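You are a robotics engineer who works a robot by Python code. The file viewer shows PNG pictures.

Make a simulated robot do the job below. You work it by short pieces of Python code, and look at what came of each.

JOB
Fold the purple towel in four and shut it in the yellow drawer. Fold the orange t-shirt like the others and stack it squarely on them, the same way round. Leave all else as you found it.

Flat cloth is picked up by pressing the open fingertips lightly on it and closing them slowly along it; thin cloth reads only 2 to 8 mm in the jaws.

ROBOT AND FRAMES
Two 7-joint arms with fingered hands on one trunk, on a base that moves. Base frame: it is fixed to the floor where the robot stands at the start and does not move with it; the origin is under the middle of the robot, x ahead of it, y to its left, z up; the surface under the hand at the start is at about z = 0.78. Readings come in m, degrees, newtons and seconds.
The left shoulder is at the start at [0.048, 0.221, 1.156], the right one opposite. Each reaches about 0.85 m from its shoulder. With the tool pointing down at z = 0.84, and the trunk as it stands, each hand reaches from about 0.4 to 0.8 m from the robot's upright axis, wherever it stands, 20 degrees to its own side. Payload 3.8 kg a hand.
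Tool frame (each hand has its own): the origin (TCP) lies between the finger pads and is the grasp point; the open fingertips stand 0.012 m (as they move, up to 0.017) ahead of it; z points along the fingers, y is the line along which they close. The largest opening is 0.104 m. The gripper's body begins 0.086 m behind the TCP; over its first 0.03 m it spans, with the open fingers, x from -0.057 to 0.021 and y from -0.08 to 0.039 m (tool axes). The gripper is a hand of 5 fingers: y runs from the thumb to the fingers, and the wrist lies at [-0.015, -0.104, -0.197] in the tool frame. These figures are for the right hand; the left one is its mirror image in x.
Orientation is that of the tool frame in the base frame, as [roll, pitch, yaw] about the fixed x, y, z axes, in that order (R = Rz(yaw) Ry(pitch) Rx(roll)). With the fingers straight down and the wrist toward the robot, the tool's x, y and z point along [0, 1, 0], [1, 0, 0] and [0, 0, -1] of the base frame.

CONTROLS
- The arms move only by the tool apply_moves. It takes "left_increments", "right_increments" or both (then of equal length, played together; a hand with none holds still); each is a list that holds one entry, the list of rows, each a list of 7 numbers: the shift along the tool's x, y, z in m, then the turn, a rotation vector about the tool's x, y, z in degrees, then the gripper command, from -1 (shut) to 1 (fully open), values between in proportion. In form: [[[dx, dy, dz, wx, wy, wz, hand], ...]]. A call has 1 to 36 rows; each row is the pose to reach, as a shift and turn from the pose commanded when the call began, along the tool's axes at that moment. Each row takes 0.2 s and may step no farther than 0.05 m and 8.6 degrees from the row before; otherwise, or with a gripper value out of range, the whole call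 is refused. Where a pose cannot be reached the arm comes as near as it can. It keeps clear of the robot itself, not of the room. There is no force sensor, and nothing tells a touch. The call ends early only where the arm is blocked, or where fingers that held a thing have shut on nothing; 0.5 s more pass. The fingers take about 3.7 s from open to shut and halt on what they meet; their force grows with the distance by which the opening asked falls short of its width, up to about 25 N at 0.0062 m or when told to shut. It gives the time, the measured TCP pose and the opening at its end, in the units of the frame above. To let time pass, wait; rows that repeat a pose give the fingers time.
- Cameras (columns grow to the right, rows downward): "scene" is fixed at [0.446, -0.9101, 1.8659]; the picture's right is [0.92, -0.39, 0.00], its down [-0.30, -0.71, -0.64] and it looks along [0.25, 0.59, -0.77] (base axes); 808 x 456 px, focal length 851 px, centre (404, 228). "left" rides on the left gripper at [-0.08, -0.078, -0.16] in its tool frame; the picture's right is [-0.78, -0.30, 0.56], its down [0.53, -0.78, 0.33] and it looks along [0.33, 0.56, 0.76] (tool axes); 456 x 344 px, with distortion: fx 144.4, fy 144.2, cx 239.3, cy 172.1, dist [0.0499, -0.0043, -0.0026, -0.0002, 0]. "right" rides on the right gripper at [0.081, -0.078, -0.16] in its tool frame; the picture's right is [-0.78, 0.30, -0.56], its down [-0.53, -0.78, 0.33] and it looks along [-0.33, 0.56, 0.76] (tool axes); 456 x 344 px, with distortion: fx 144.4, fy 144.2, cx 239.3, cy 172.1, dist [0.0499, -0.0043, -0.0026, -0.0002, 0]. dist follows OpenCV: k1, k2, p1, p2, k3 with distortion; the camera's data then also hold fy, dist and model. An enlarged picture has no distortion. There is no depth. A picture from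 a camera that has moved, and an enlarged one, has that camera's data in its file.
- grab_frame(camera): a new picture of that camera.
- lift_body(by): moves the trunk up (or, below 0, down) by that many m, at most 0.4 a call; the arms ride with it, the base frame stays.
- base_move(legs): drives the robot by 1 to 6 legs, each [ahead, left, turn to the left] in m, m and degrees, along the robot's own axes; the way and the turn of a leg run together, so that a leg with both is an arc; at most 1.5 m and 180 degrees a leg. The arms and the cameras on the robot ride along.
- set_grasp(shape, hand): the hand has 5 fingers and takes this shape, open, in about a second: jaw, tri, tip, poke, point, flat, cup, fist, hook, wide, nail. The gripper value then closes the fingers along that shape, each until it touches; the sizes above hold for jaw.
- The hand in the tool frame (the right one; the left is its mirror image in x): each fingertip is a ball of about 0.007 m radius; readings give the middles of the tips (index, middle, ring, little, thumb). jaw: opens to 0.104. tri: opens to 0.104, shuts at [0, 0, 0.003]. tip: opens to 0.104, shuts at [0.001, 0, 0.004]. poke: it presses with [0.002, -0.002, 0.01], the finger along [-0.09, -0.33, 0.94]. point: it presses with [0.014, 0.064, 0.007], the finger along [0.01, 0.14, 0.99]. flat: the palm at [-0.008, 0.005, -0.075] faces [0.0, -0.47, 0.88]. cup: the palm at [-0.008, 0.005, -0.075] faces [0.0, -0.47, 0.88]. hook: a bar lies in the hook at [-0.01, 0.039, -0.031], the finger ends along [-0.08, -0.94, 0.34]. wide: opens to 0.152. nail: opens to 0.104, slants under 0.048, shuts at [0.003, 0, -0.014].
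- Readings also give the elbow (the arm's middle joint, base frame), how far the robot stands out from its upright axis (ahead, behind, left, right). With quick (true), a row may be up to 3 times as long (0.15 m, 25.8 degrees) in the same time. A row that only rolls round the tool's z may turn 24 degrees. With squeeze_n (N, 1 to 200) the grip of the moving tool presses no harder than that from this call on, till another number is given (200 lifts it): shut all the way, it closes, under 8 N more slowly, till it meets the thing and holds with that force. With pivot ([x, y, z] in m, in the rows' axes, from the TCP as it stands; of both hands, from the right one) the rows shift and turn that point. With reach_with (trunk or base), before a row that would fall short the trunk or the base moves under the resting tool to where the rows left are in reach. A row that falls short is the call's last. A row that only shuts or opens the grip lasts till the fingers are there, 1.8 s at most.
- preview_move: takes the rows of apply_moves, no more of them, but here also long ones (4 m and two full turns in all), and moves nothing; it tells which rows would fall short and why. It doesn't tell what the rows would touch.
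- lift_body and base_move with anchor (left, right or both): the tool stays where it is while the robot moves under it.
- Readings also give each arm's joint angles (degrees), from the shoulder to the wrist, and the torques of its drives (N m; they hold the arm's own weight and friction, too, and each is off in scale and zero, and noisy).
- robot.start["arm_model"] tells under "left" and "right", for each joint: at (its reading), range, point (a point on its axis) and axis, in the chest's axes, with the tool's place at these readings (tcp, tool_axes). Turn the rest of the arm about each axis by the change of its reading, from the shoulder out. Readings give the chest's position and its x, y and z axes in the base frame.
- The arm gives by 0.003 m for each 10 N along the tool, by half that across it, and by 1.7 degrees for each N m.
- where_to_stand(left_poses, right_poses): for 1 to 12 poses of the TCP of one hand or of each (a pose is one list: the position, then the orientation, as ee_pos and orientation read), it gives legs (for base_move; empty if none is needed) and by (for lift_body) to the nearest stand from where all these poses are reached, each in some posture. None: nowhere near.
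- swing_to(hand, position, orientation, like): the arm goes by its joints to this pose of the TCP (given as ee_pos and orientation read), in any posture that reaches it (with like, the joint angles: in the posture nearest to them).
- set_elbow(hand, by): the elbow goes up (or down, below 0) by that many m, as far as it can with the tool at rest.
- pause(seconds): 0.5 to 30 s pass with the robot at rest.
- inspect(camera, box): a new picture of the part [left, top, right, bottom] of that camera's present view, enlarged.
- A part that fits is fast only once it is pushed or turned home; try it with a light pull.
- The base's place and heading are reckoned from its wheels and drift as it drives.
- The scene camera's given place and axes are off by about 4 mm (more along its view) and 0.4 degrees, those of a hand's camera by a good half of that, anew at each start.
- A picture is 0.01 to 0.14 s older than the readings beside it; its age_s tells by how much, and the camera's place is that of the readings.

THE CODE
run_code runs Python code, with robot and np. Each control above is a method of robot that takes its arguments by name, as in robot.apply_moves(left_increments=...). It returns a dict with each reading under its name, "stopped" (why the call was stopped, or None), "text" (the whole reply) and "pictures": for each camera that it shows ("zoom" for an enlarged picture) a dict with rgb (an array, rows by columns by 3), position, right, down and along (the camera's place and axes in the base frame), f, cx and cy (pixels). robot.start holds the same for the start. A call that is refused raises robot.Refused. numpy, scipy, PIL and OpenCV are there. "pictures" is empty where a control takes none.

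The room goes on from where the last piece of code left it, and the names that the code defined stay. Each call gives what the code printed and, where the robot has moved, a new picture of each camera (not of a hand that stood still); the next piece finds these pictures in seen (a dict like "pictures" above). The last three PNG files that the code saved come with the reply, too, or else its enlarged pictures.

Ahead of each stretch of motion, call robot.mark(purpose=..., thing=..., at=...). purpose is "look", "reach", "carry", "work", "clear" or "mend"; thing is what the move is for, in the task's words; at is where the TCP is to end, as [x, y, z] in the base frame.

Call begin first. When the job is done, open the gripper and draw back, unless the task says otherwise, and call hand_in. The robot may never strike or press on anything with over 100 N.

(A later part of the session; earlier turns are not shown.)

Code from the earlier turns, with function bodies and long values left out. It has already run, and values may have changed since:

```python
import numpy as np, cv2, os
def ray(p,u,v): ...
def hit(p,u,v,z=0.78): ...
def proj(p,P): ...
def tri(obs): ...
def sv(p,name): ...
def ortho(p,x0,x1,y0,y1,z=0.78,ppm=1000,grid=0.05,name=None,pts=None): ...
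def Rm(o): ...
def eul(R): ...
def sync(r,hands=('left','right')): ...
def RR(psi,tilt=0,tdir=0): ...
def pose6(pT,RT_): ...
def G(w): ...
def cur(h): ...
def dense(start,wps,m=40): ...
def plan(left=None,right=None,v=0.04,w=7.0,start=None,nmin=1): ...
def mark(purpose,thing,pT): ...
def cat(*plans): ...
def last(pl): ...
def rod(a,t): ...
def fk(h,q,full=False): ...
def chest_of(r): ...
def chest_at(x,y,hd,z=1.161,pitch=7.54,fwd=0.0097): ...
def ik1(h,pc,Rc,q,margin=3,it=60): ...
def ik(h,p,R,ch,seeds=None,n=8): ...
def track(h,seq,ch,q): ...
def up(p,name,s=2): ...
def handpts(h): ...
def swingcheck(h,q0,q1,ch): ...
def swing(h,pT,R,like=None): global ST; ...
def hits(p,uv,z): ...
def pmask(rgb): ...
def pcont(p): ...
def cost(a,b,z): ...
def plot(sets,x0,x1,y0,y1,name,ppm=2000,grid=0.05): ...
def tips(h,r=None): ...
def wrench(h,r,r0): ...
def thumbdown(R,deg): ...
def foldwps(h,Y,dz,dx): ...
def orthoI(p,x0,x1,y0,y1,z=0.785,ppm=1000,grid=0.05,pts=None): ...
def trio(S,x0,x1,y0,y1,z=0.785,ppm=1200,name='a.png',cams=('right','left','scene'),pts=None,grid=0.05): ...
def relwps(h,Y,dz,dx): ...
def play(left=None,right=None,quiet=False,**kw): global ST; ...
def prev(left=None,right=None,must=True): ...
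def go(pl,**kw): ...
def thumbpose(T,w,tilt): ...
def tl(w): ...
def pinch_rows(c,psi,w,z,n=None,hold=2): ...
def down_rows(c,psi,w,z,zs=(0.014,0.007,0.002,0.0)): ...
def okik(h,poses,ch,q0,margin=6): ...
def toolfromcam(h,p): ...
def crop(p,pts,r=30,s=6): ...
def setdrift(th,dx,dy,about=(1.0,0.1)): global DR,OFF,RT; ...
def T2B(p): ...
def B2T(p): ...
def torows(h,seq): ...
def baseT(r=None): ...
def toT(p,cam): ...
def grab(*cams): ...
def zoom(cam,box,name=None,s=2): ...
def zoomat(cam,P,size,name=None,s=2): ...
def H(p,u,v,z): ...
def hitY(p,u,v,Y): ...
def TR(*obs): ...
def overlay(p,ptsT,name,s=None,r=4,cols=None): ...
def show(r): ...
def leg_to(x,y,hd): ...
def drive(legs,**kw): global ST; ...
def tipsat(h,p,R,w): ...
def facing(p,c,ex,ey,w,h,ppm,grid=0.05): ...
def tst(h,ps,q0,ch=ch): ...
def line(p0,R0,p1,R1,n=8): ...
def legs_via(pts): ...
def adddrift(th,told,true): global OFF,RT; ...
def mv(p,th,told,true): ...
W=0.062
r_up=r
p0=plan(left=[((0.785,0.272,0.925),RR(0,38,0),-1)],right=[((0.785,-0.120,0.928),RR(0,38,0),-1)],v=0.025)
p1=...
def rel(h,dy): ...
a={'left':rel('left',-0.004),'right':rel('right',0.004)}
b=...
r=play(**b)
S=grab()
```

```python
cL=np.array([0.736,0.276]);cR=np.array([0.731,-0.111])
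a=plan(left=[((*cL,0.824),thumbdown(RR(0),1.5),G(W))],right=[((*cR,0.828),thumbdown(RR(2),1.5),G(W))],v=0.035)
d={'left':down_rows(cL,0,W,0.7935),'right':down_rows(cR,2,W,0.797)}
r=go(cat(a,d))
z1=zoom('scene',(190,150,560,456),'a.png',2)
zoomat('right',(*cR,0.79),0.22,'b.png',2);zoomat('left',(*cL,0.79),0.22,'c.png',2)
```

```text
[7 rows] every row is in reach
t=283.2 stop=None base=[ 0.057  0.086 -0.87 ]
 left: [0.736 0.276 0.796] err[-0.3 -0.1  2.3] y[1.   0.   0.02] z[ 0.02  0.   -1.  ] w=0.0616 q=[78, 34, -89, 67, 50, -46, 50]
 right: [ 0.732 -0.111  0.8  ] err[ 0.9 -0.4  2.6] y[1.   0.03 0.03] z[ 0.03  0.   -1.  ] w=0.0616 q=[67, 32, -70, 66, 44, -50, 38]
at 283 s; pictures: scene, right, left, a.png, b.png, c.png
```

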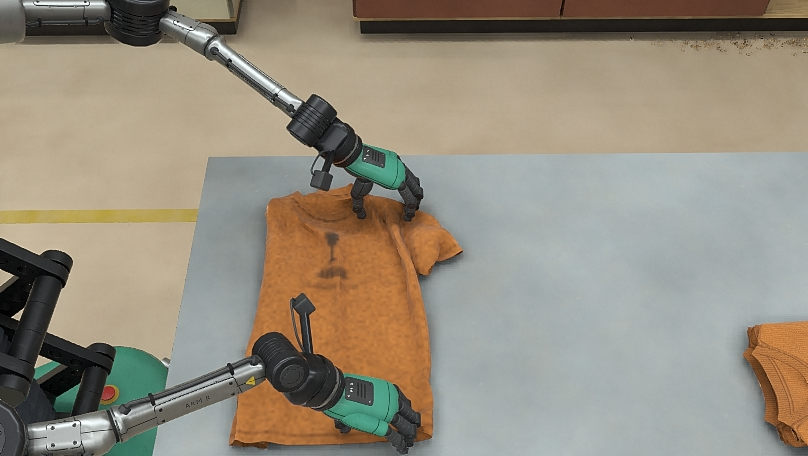

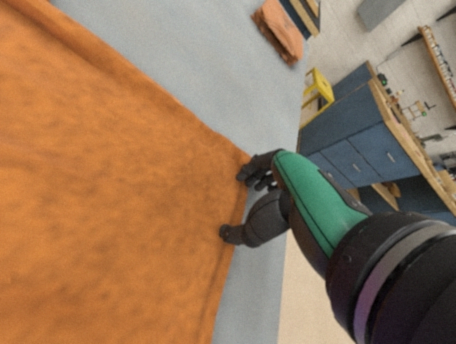

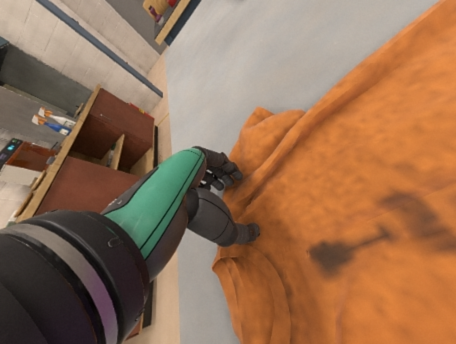

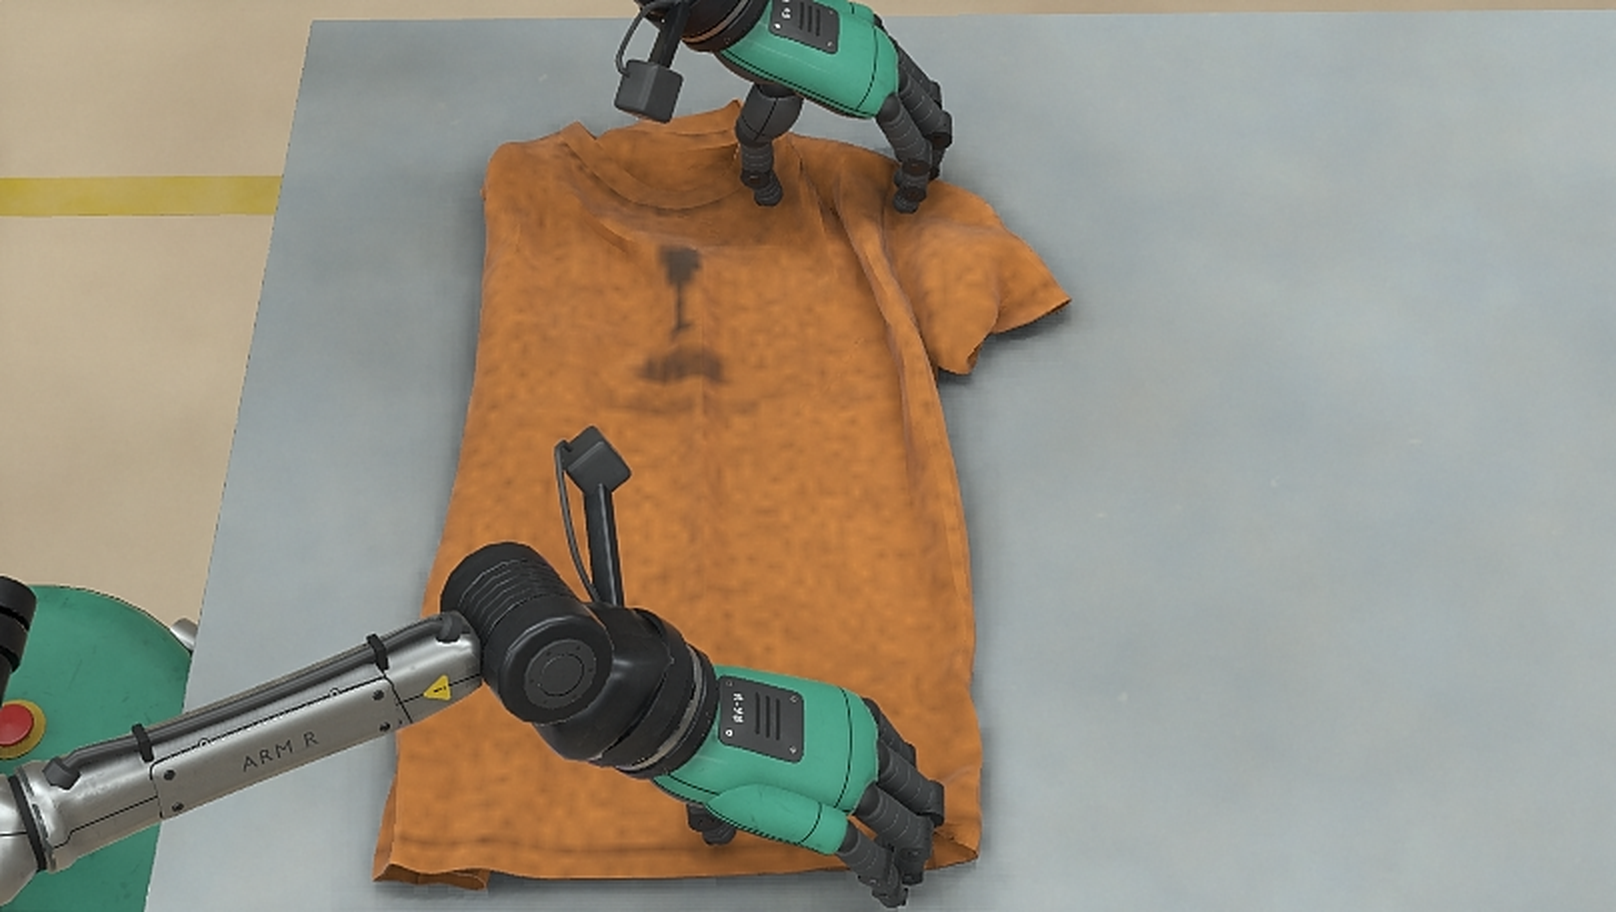

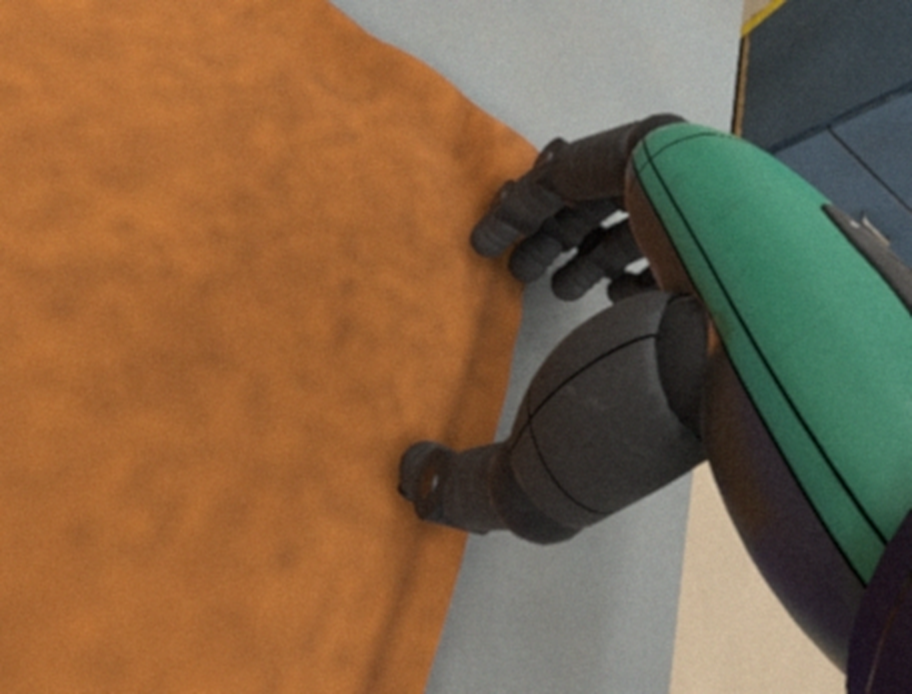

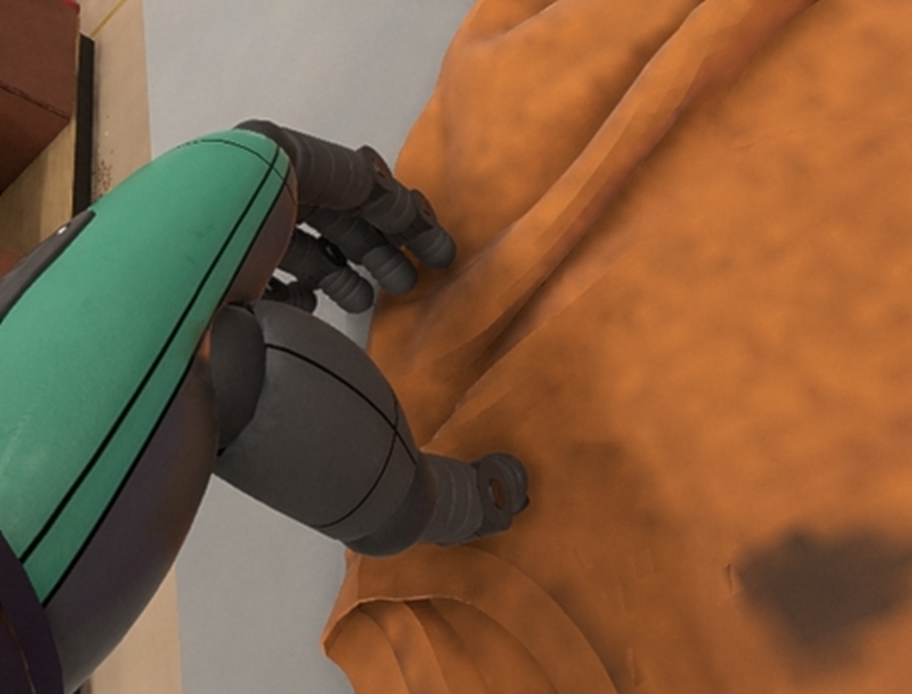

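```python
r=play(left=pinch_rows(cL,0,W,0.7935,hold=1),right=pinch_rows(cR,2,W,0.7975,hold=1))
assert r['right_gripper_width']>0.002 and r['left_gripper_width']>0.002
mark('work','orange t-shirt',(0.58,0.28,0.96))
pl=plan(left=[((0.715,0.279,0.825),RR(0),-1),((0.582,0.283,0.96),RR(0,15,180),-1)],
        right=[((0.710,-0.114,0.828),RR(1),-1),((0.578,-0.117,0.963),RR(0,15,180),-1)],v=0.025)
r=go(pl);r_up=r
S=grab();z1=zoom('scene',(170,100,560,456),'a.png',2);z2=zoom('left',(200,40,456,344),'b.png',2);z3=zoom('right',(0,20,280,344),'c.png',2)
```

```text
t=286.5 stop=None base=[ 0.057  0.086 -0.87 ]
 left: [0.736 0.276 0.795] err[-0.2  0.3  1.9] y[1.   0.   0.05] z[ 0.05  0.   -1.  ] w=0.0095 q=[77, 35, -89, 68, 47, -45, 52]
 right: [ 0.731 -0.111  0.799] err[-0.3  0.1  1.5] y[1.   0.03 0.06] z[ 0.06  0.01 -1.  ] w=0.0106 q=[66, 34, -70, 69, 41, -49, 40]
[11 rows] every row is in reach
t=289.3 stop=None base=[ 0.057  0.086 -0.87 ]
 left: [0.582 0.283 0.961] err[-0.   0.3  0.8] y[ 0.97  0.   -0.26] z[-0.26 -0.   -0.97] w=0.0053 q=[94, 56, -84, 105, 72, -80, 51]
 right: [ 0.579 -0.117  0.962] err[ 0.6  0.2 -0.8] y[ 0.97  0.   -0.26] z[-0.26 -0.   -0.97] w=0.0061 q=[76, 51, -62, 104, 64, -89, 46]
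at 290 s; pictures: scene, right, left, a.png, b.png, c.png
```

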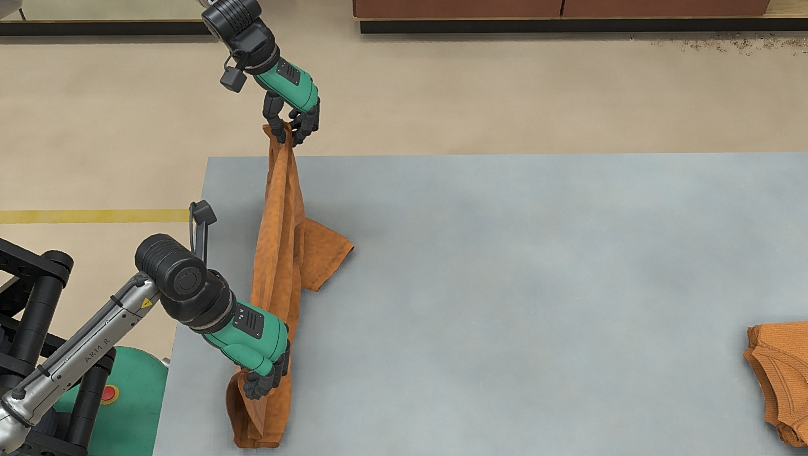

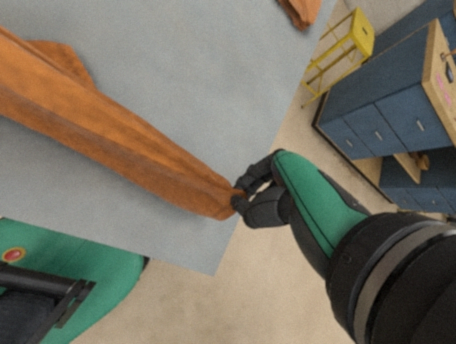

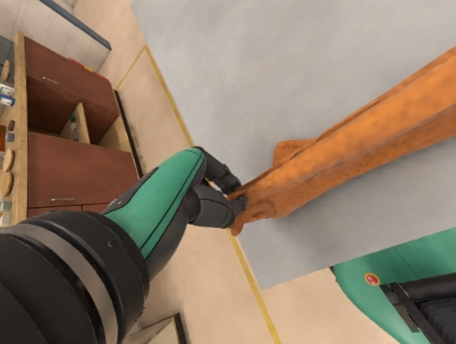

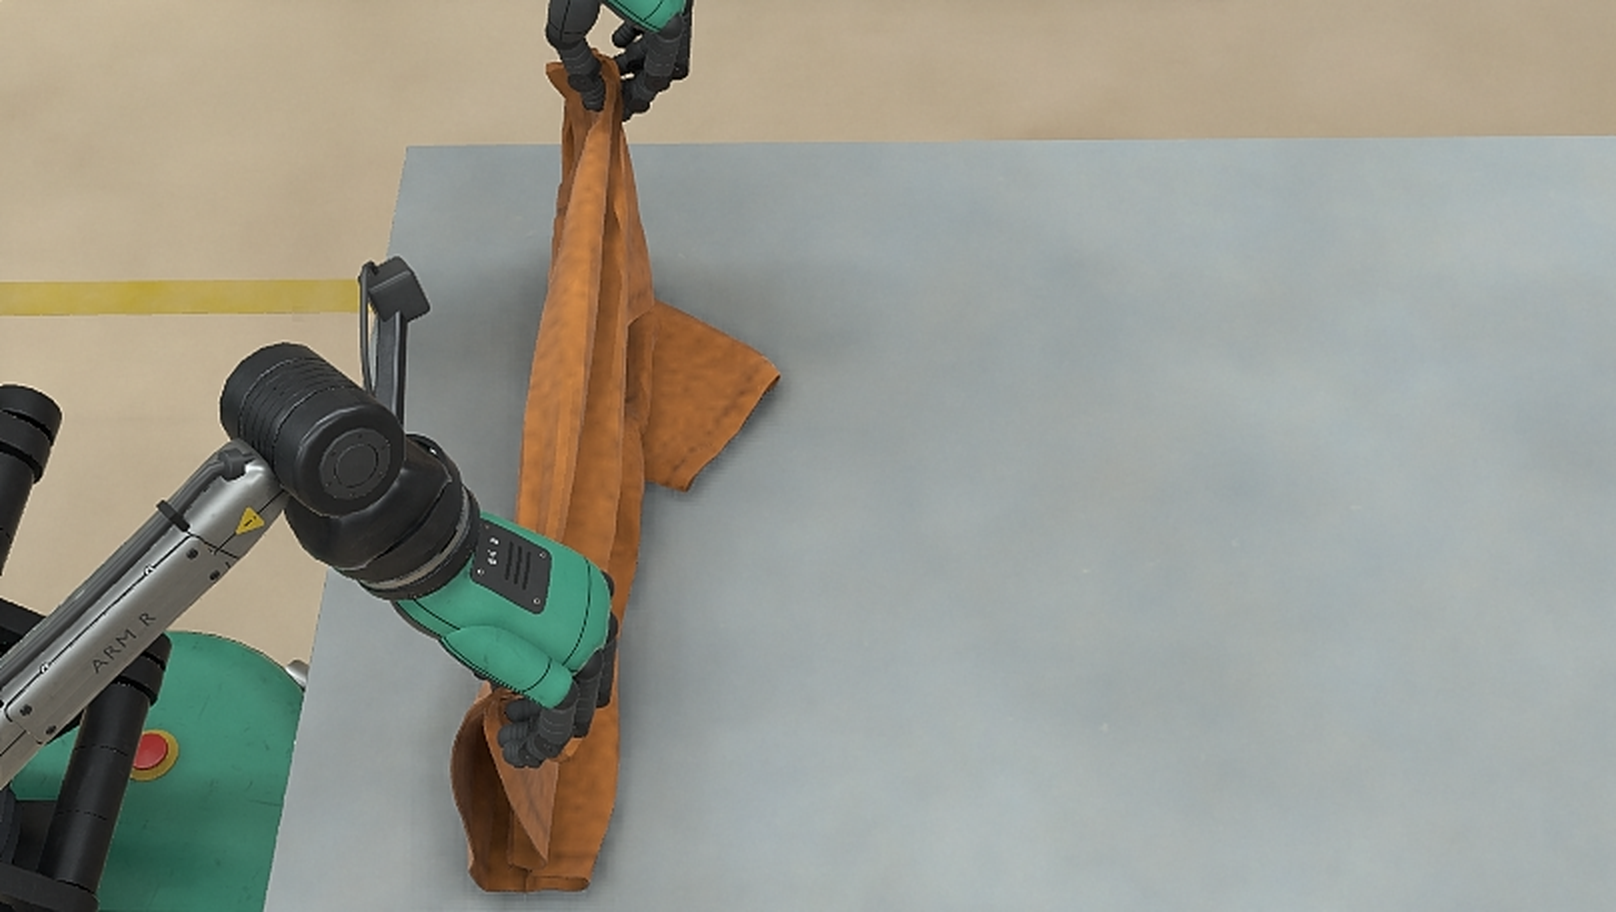

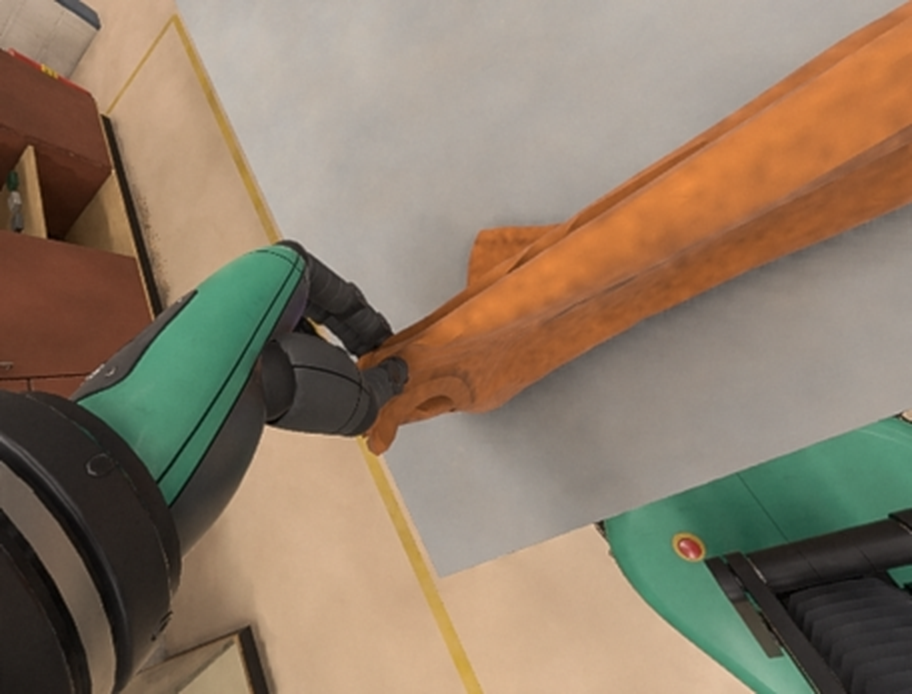

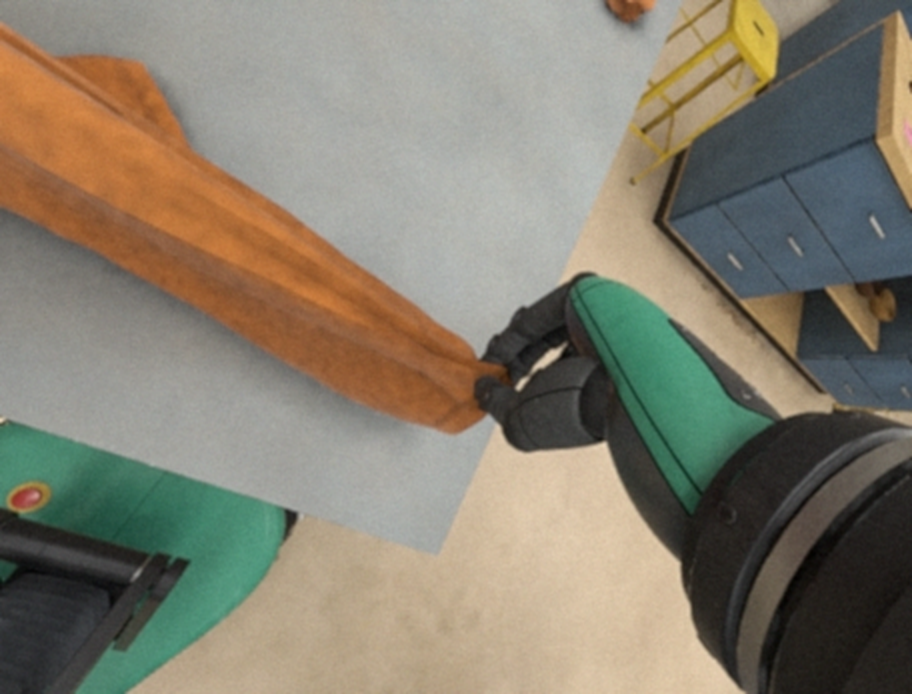

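```python
z1=zoom('scene',(200,340,330,456),'a.png',2);z2=zoom('scene',(230,110,370,310),'b.png',2);z3=zoom('right',(170,150,280,240),'c.png',2)
```

```text
at 290 s; pictures: a.png, b.png, c.png
```

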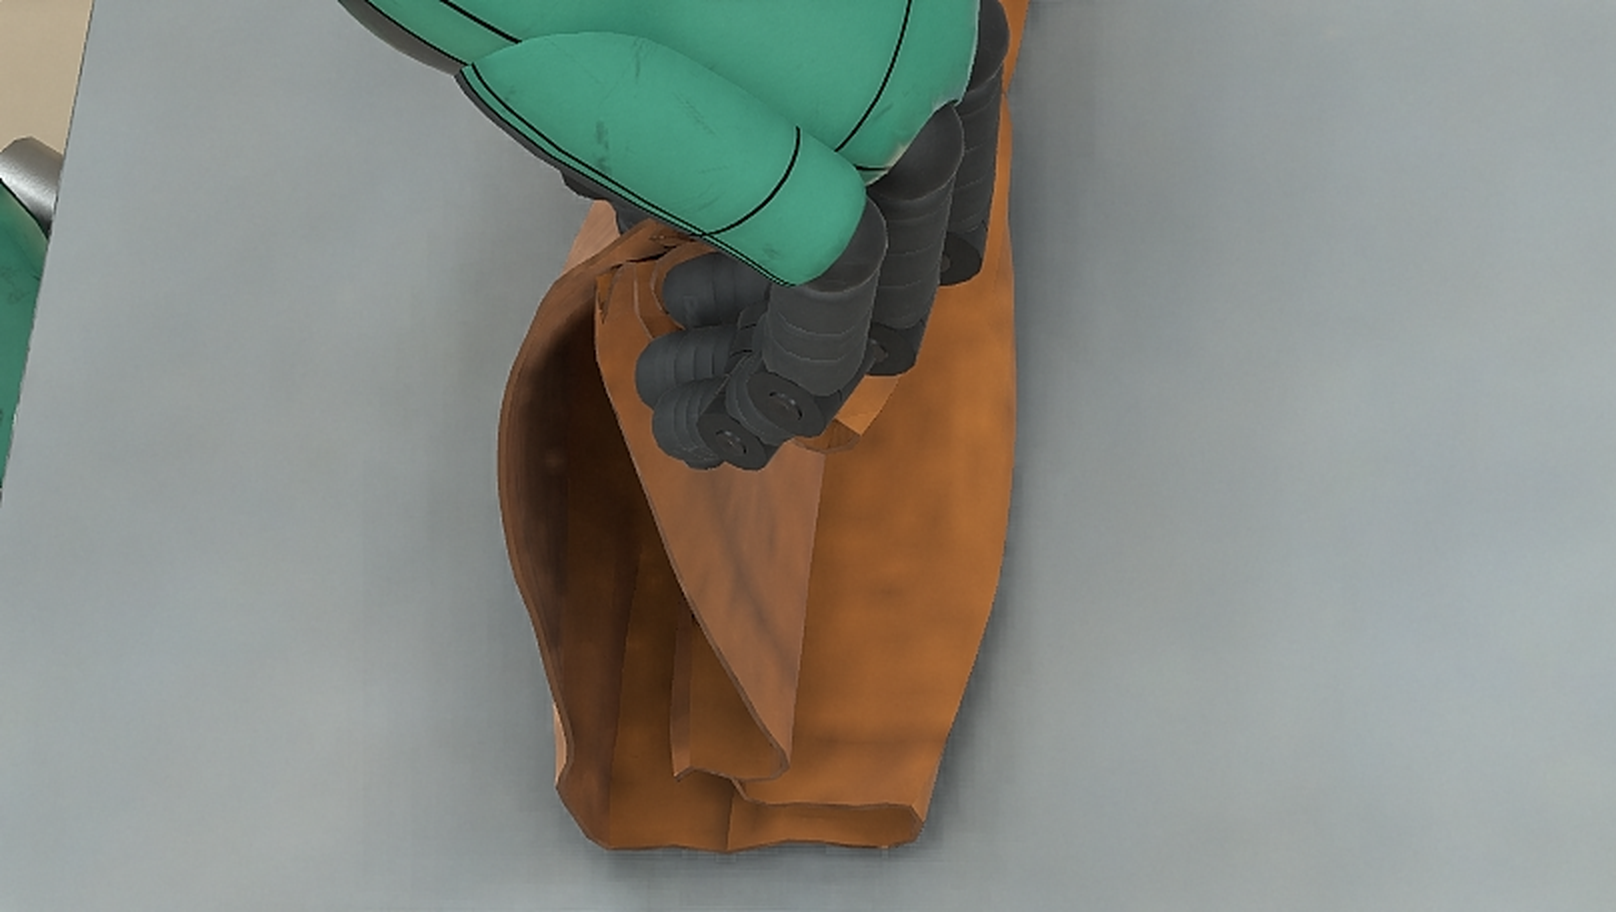

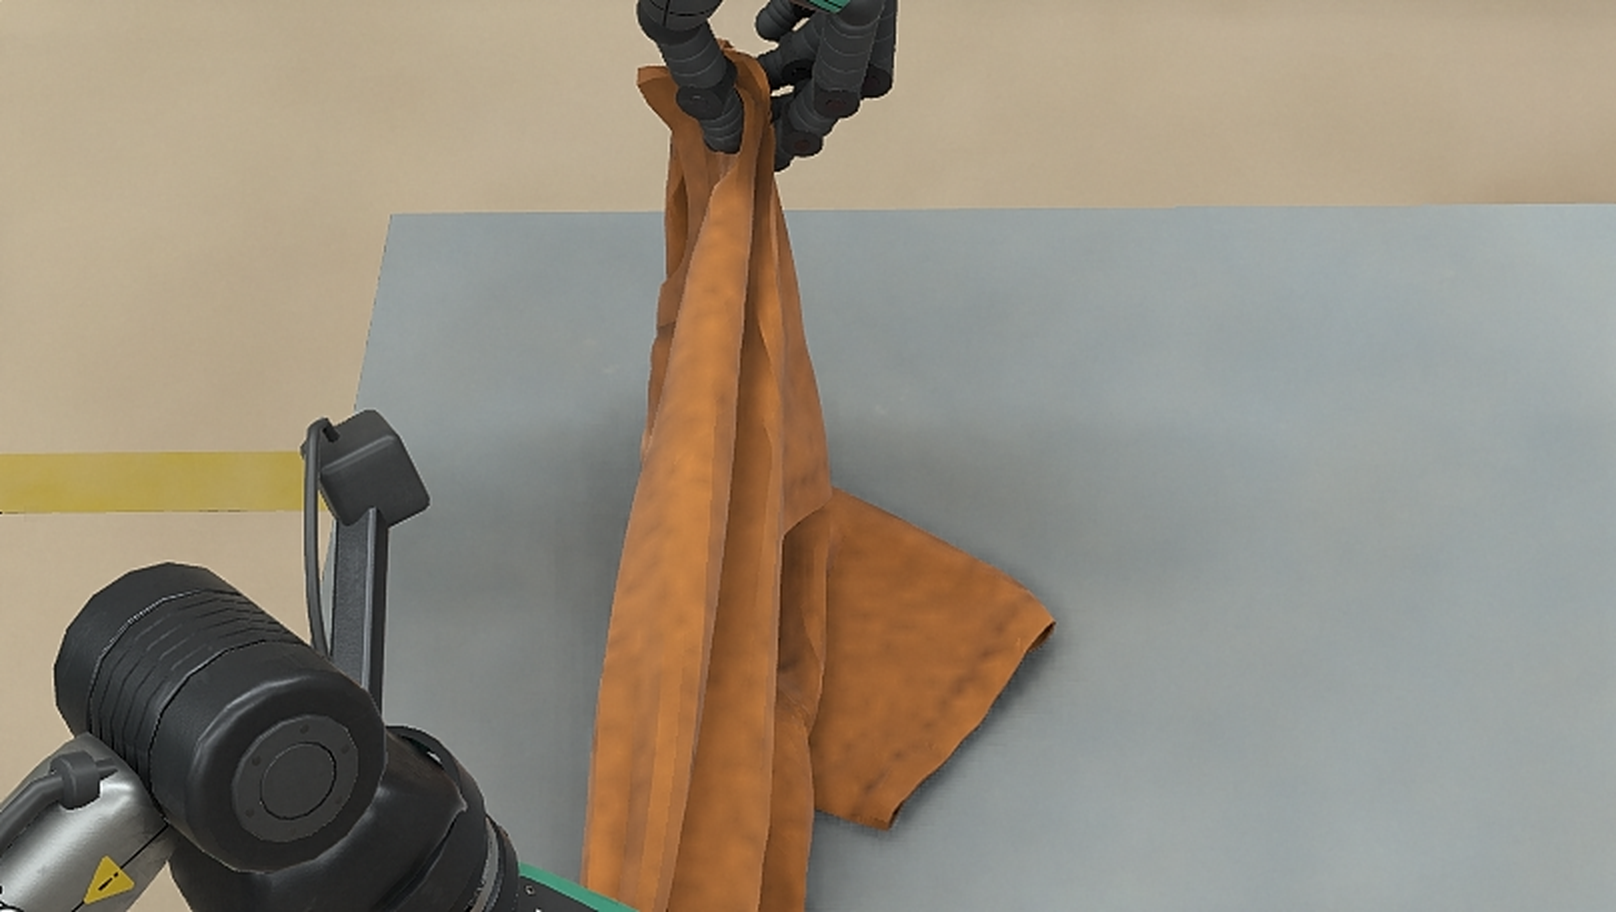

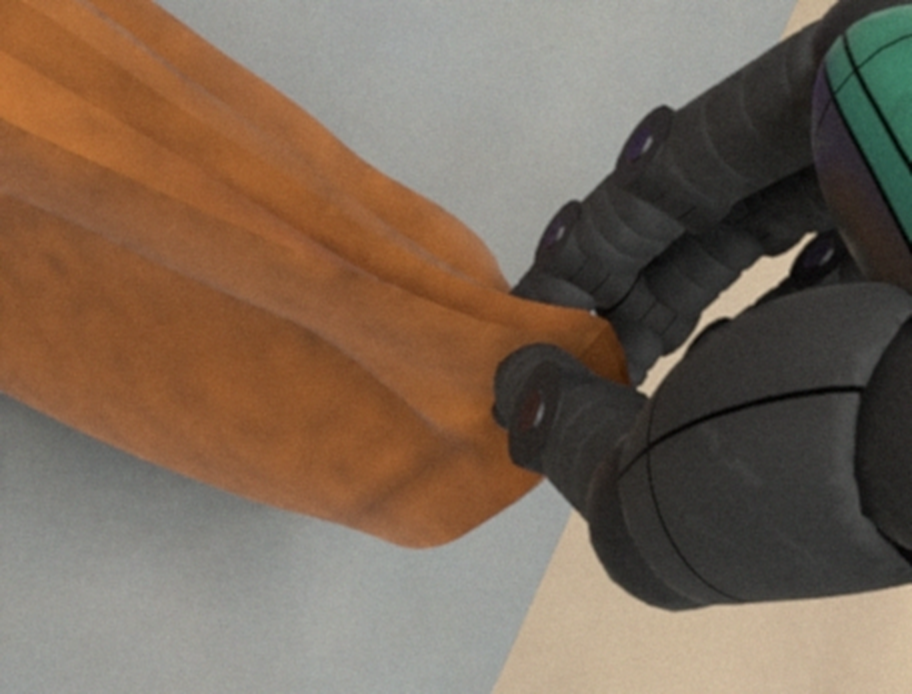

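```python
mark('work','orange t-shirt',(0.76,0.283,0.812))
p1=plan(left=[((0.588,0.284,0.928),RR(0,18,180),-1),((0.68,0.284,0.85),RR(0,15,180),-1),((0.76,0.284,0.812),RR(0,5,180),-1)],
        right=[((0.582,-0.119,0.93),RR(0,18,180),-1),((0.675,-0.119,0.85),RR(0,15,180),-1),((0.757,-0.119,0.813),RR(0,5,180),-1)],v=0.02)
r=go(p1)
S=grab();z1=zoom('scene',(190,150,560,456),'a.png',2)
trio(S,0.48,0.92,-0.18,0.38,z=0.80,ppm=1200,name='b.png')
```

```text
[15 rows] every row is in reach
t=293.8 stop=None base=[ 0.057  0.086 -0.87 ]
 left: [0.76  0.284 0.813] err[-0.3  0.1  0.6] y[ 1.   -0.   -0.09] z[-0.09  0.   -1.  ] w=0.0053 q=[81, 27, -87, 51, 64, -50, 33]
 right: [ 0.757 -0.119  0.812] err[ 0.2 -0.3 -0.5] y[ 1.   -0.   -0.09] z[-0.09  0.   -1.  ] w=0.0057 q=[73, 23, -68, 49, 52, -55, 27]
at 294 s; pictures: scene, right, left, a.png, b.png
```

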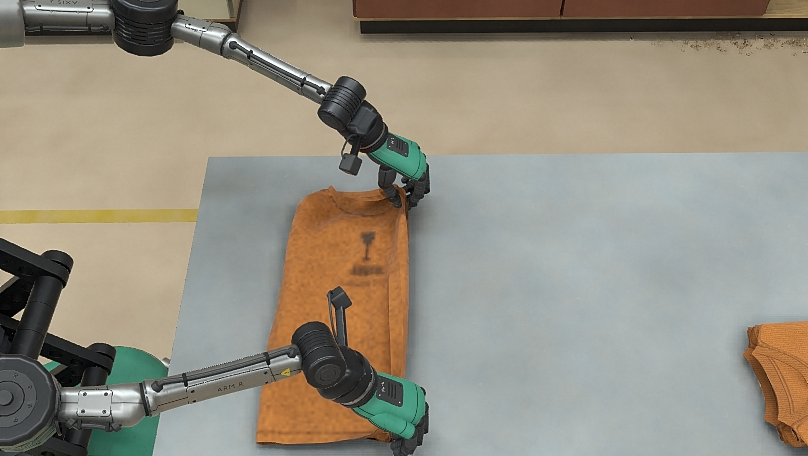

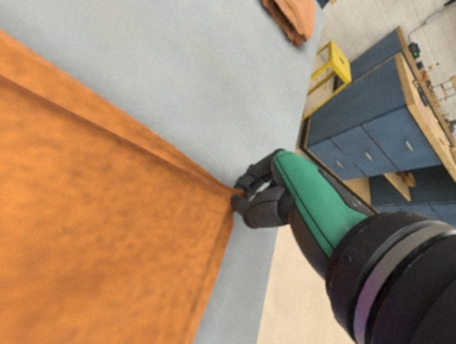

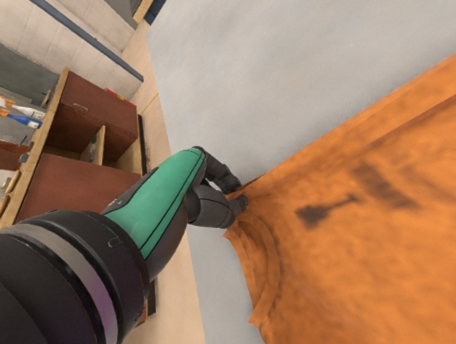

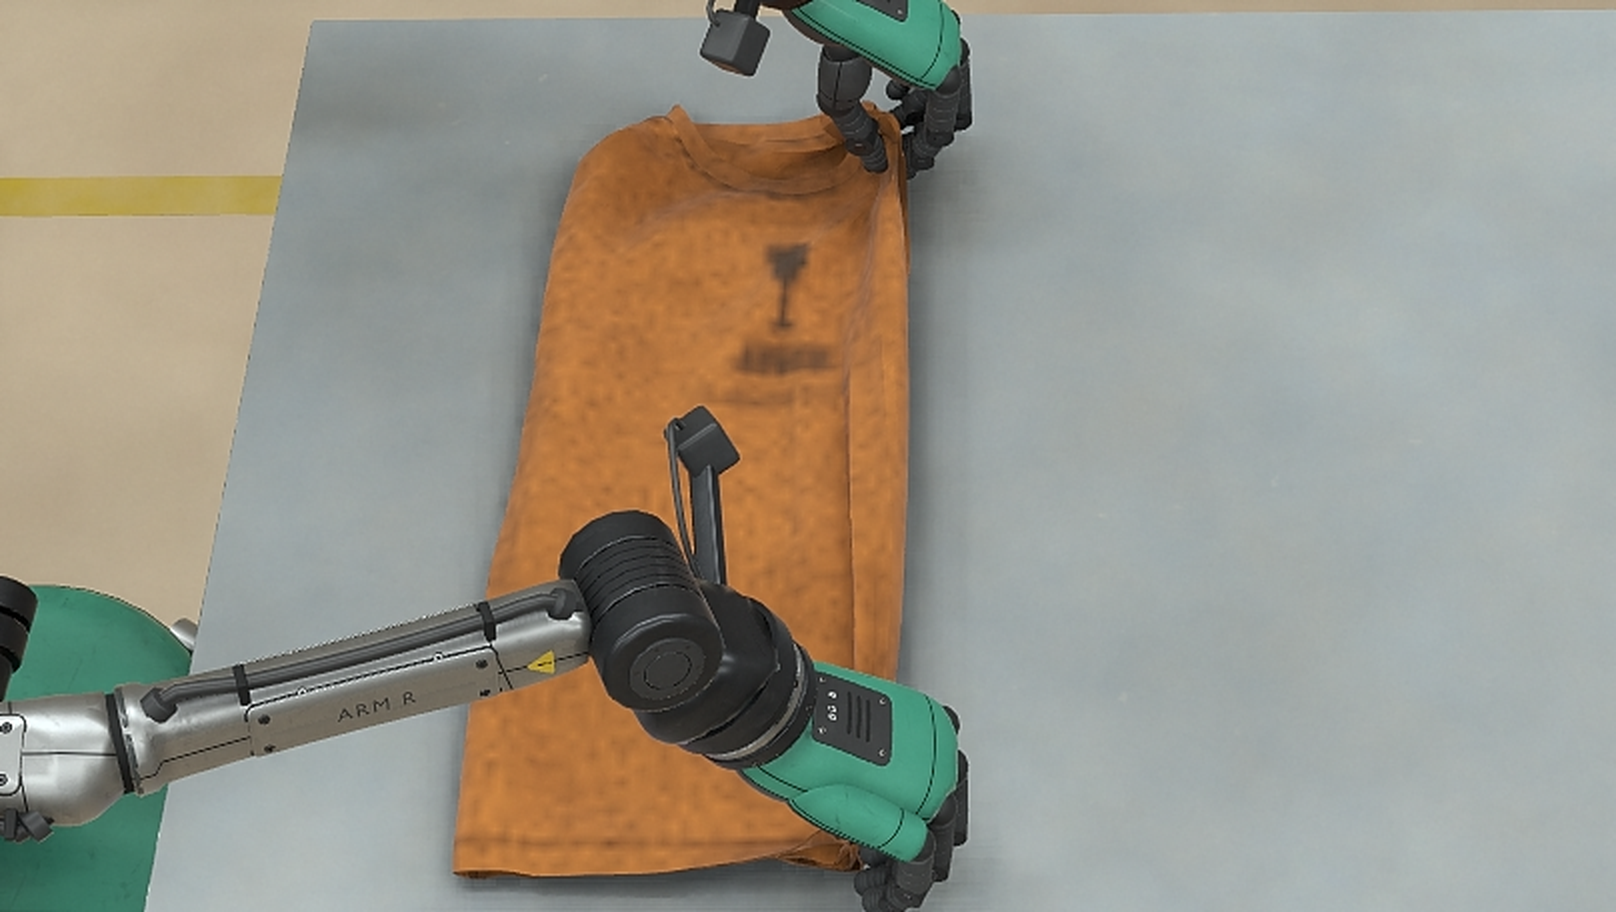

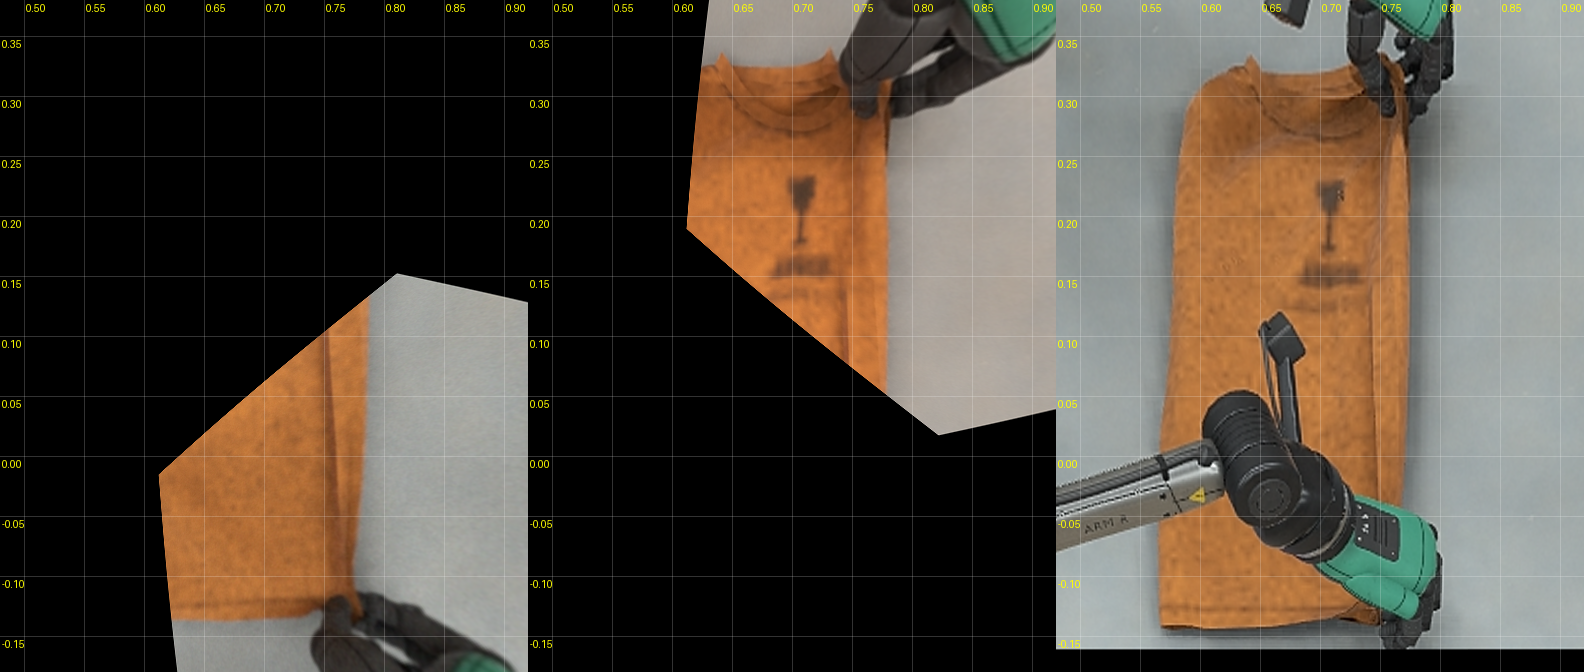

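```python
mark('mend','orange t-shirt',(0.715,0.284,0.812))
p0=plan(left=[((0.70,0.284,0.85),RR(0,12,180),-1),((0.60,0.284,0.935),RR(0,15,180),-1),((0.545,0.284,0.945),RR(0,18,180),-1)],
        right=[((0.695,-0.119,0.85),RR(0,12,180),-1),((0.595,-0.119,0.935),RR(0,15,180),-1),((0.54,-0.119,0.945),RR(0,18,180),-1)],v=0.028)
r=go(p0)
S=grab();z1=zoom('scene',(170,100,560,456),'a.png',2)
trio(S,0.44,0.80,-0.18,0.38,z=0.79,ppm=1400,name='b.png')
```

```text
[11 rows] every row is in reach
t=296.7 stop=None base=[ 0.057  0.086 -0.87 ]
 left: [0.545 0.284 0.946] err[-0.1 -0.2  1.3] y[ 0.95  0.   -0.31] z[-0.31  0.   -0.95] w=0.0053 q=[92, 59, -85, 112, 73, -81, 54]
 right: [ 0.54  -0.119  0.944] err[-0.3 -0.2 -0.6] y[ 0.95 -0.   -0.31] z[-0.31  0.   -0.95] w=0.0057 q=[74, 56, -63, 111, 66, -89, 49]
at 297 s; pictures: scene, right, left, a.png, b.png
```

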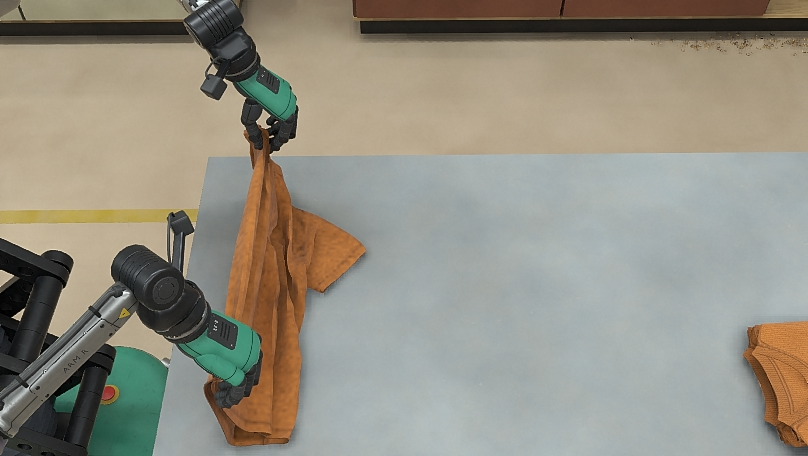

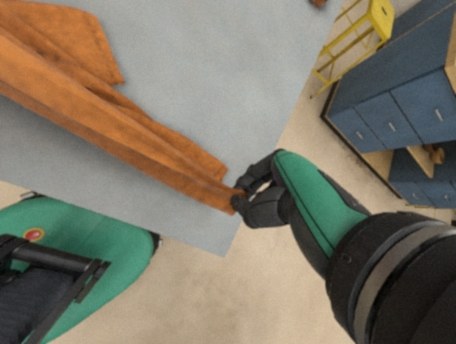

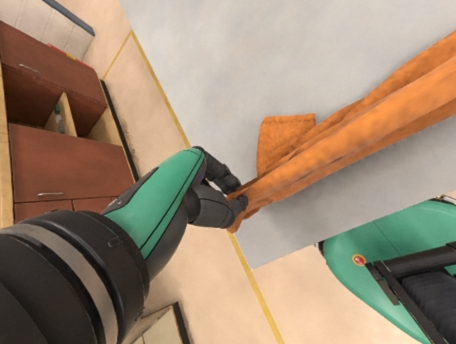

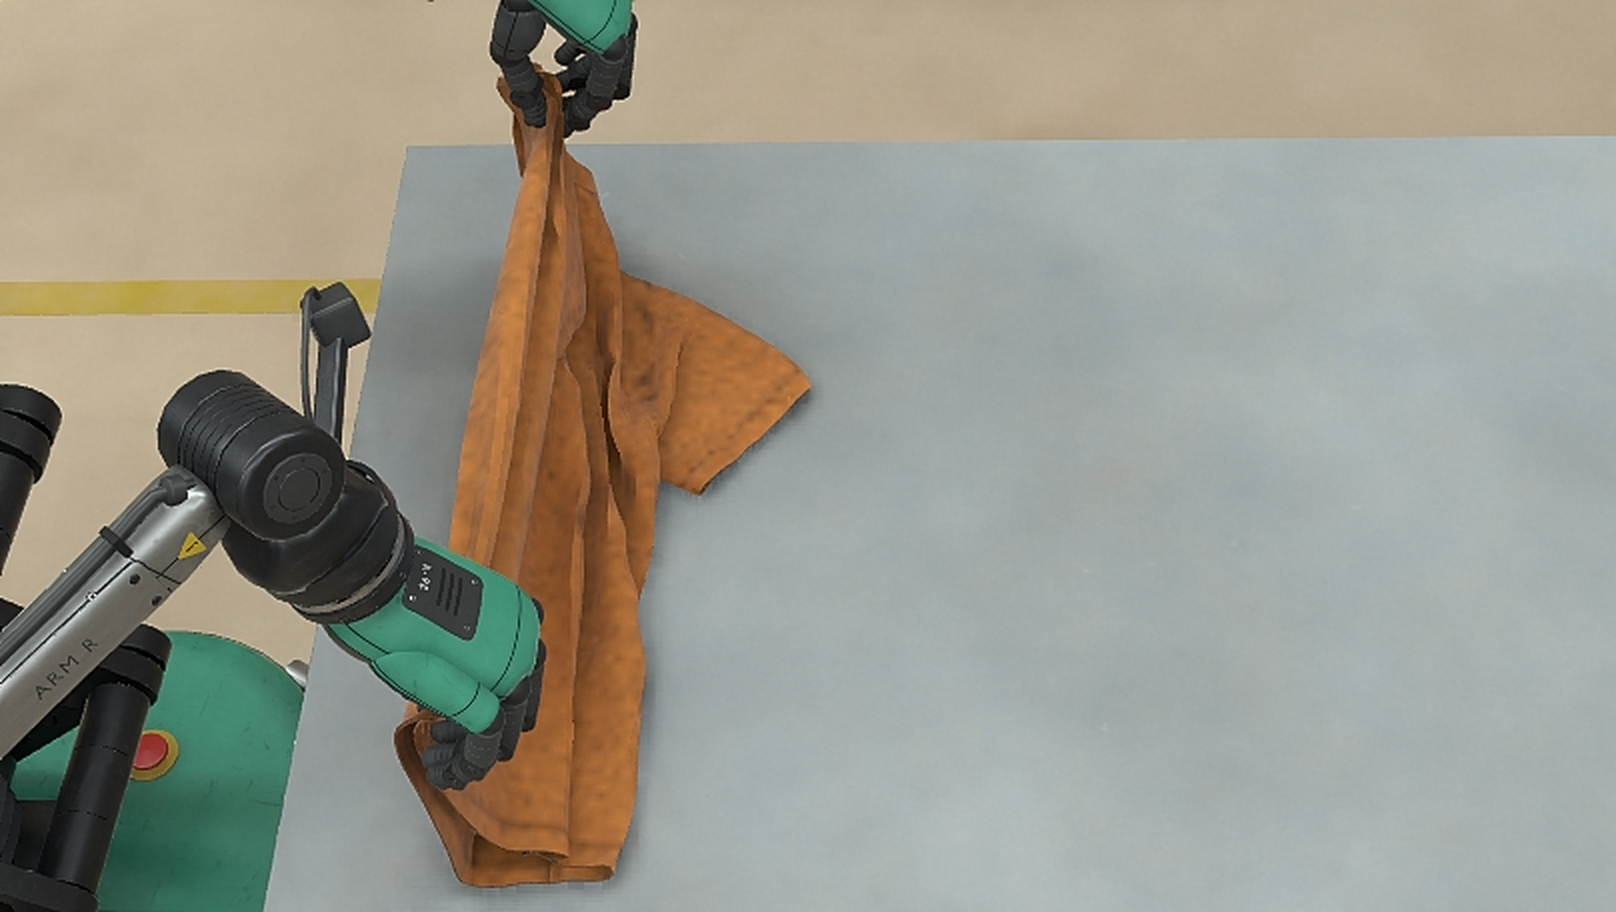

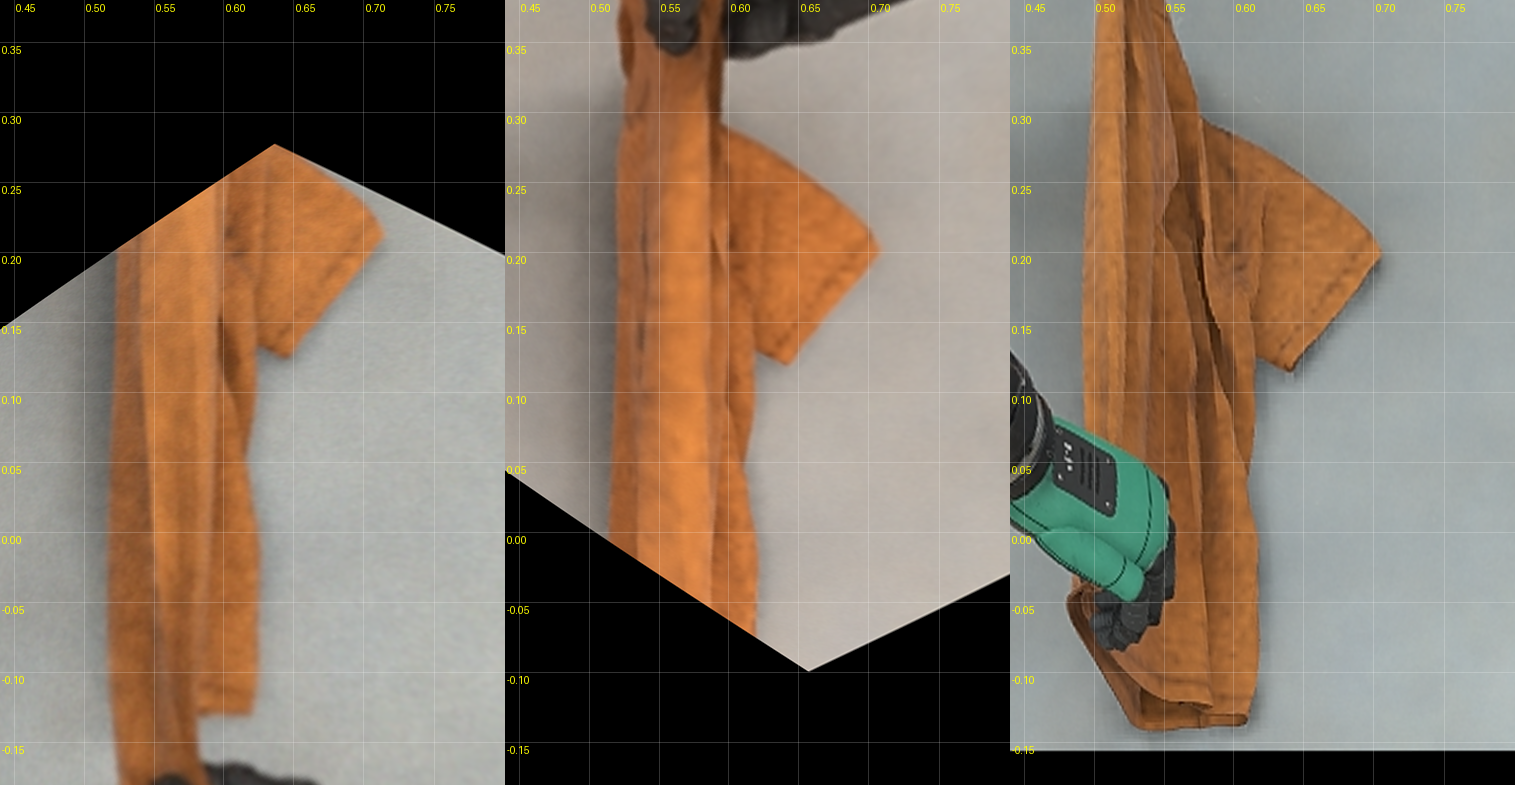

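```python
p1=plan(left=[((0.558,0.284,0.922),RR(0,18,180),-1),((0.635,0.284,0.85),RR(0,18,180),-1),((0.712,0.284,0.812),RR(0,14,180),-1)],
        right=[((0.553,-0.119,0.922),RR(0,18,180),-1),((0.63,-0.119,0.85),RR(0,18,180),-1),((0.708,-0.119,0.813),RR(0,14,180),-1)],v=0.02)
r=go(p1)
S=grab();z1=zoom('scene',(190,150,560,456),'a.png',2)
trio(S,0.48,0.84,-0.18,0.38,z=0.80,ppm=1400,name='b.png')
```

```text
[13 rows] every row is in reach
t=300.5 stop=None base=[ 0.057  0.086 -0.87 ]
 left: [0.712 0.283 0.813] err[ 0.1 -0.5  0.9] y[ 0.97 -0.   -0.24] z[-0.24 -0.   -0.97] w=0.0053 q=[82, 31, -88, 59, 69, -58, 34]
 right: [ 0.708 -0.119  0.813] err[-0.1 -0.  -0.3] y[ 0.97  0.   -0.24] z[-0.24 -0.   -0.97] w=0.0057 q=[73, 28, -70, 58, 57, -65, 29]
at 301 s; pictures: scene, right, left, a.png, b.png
```

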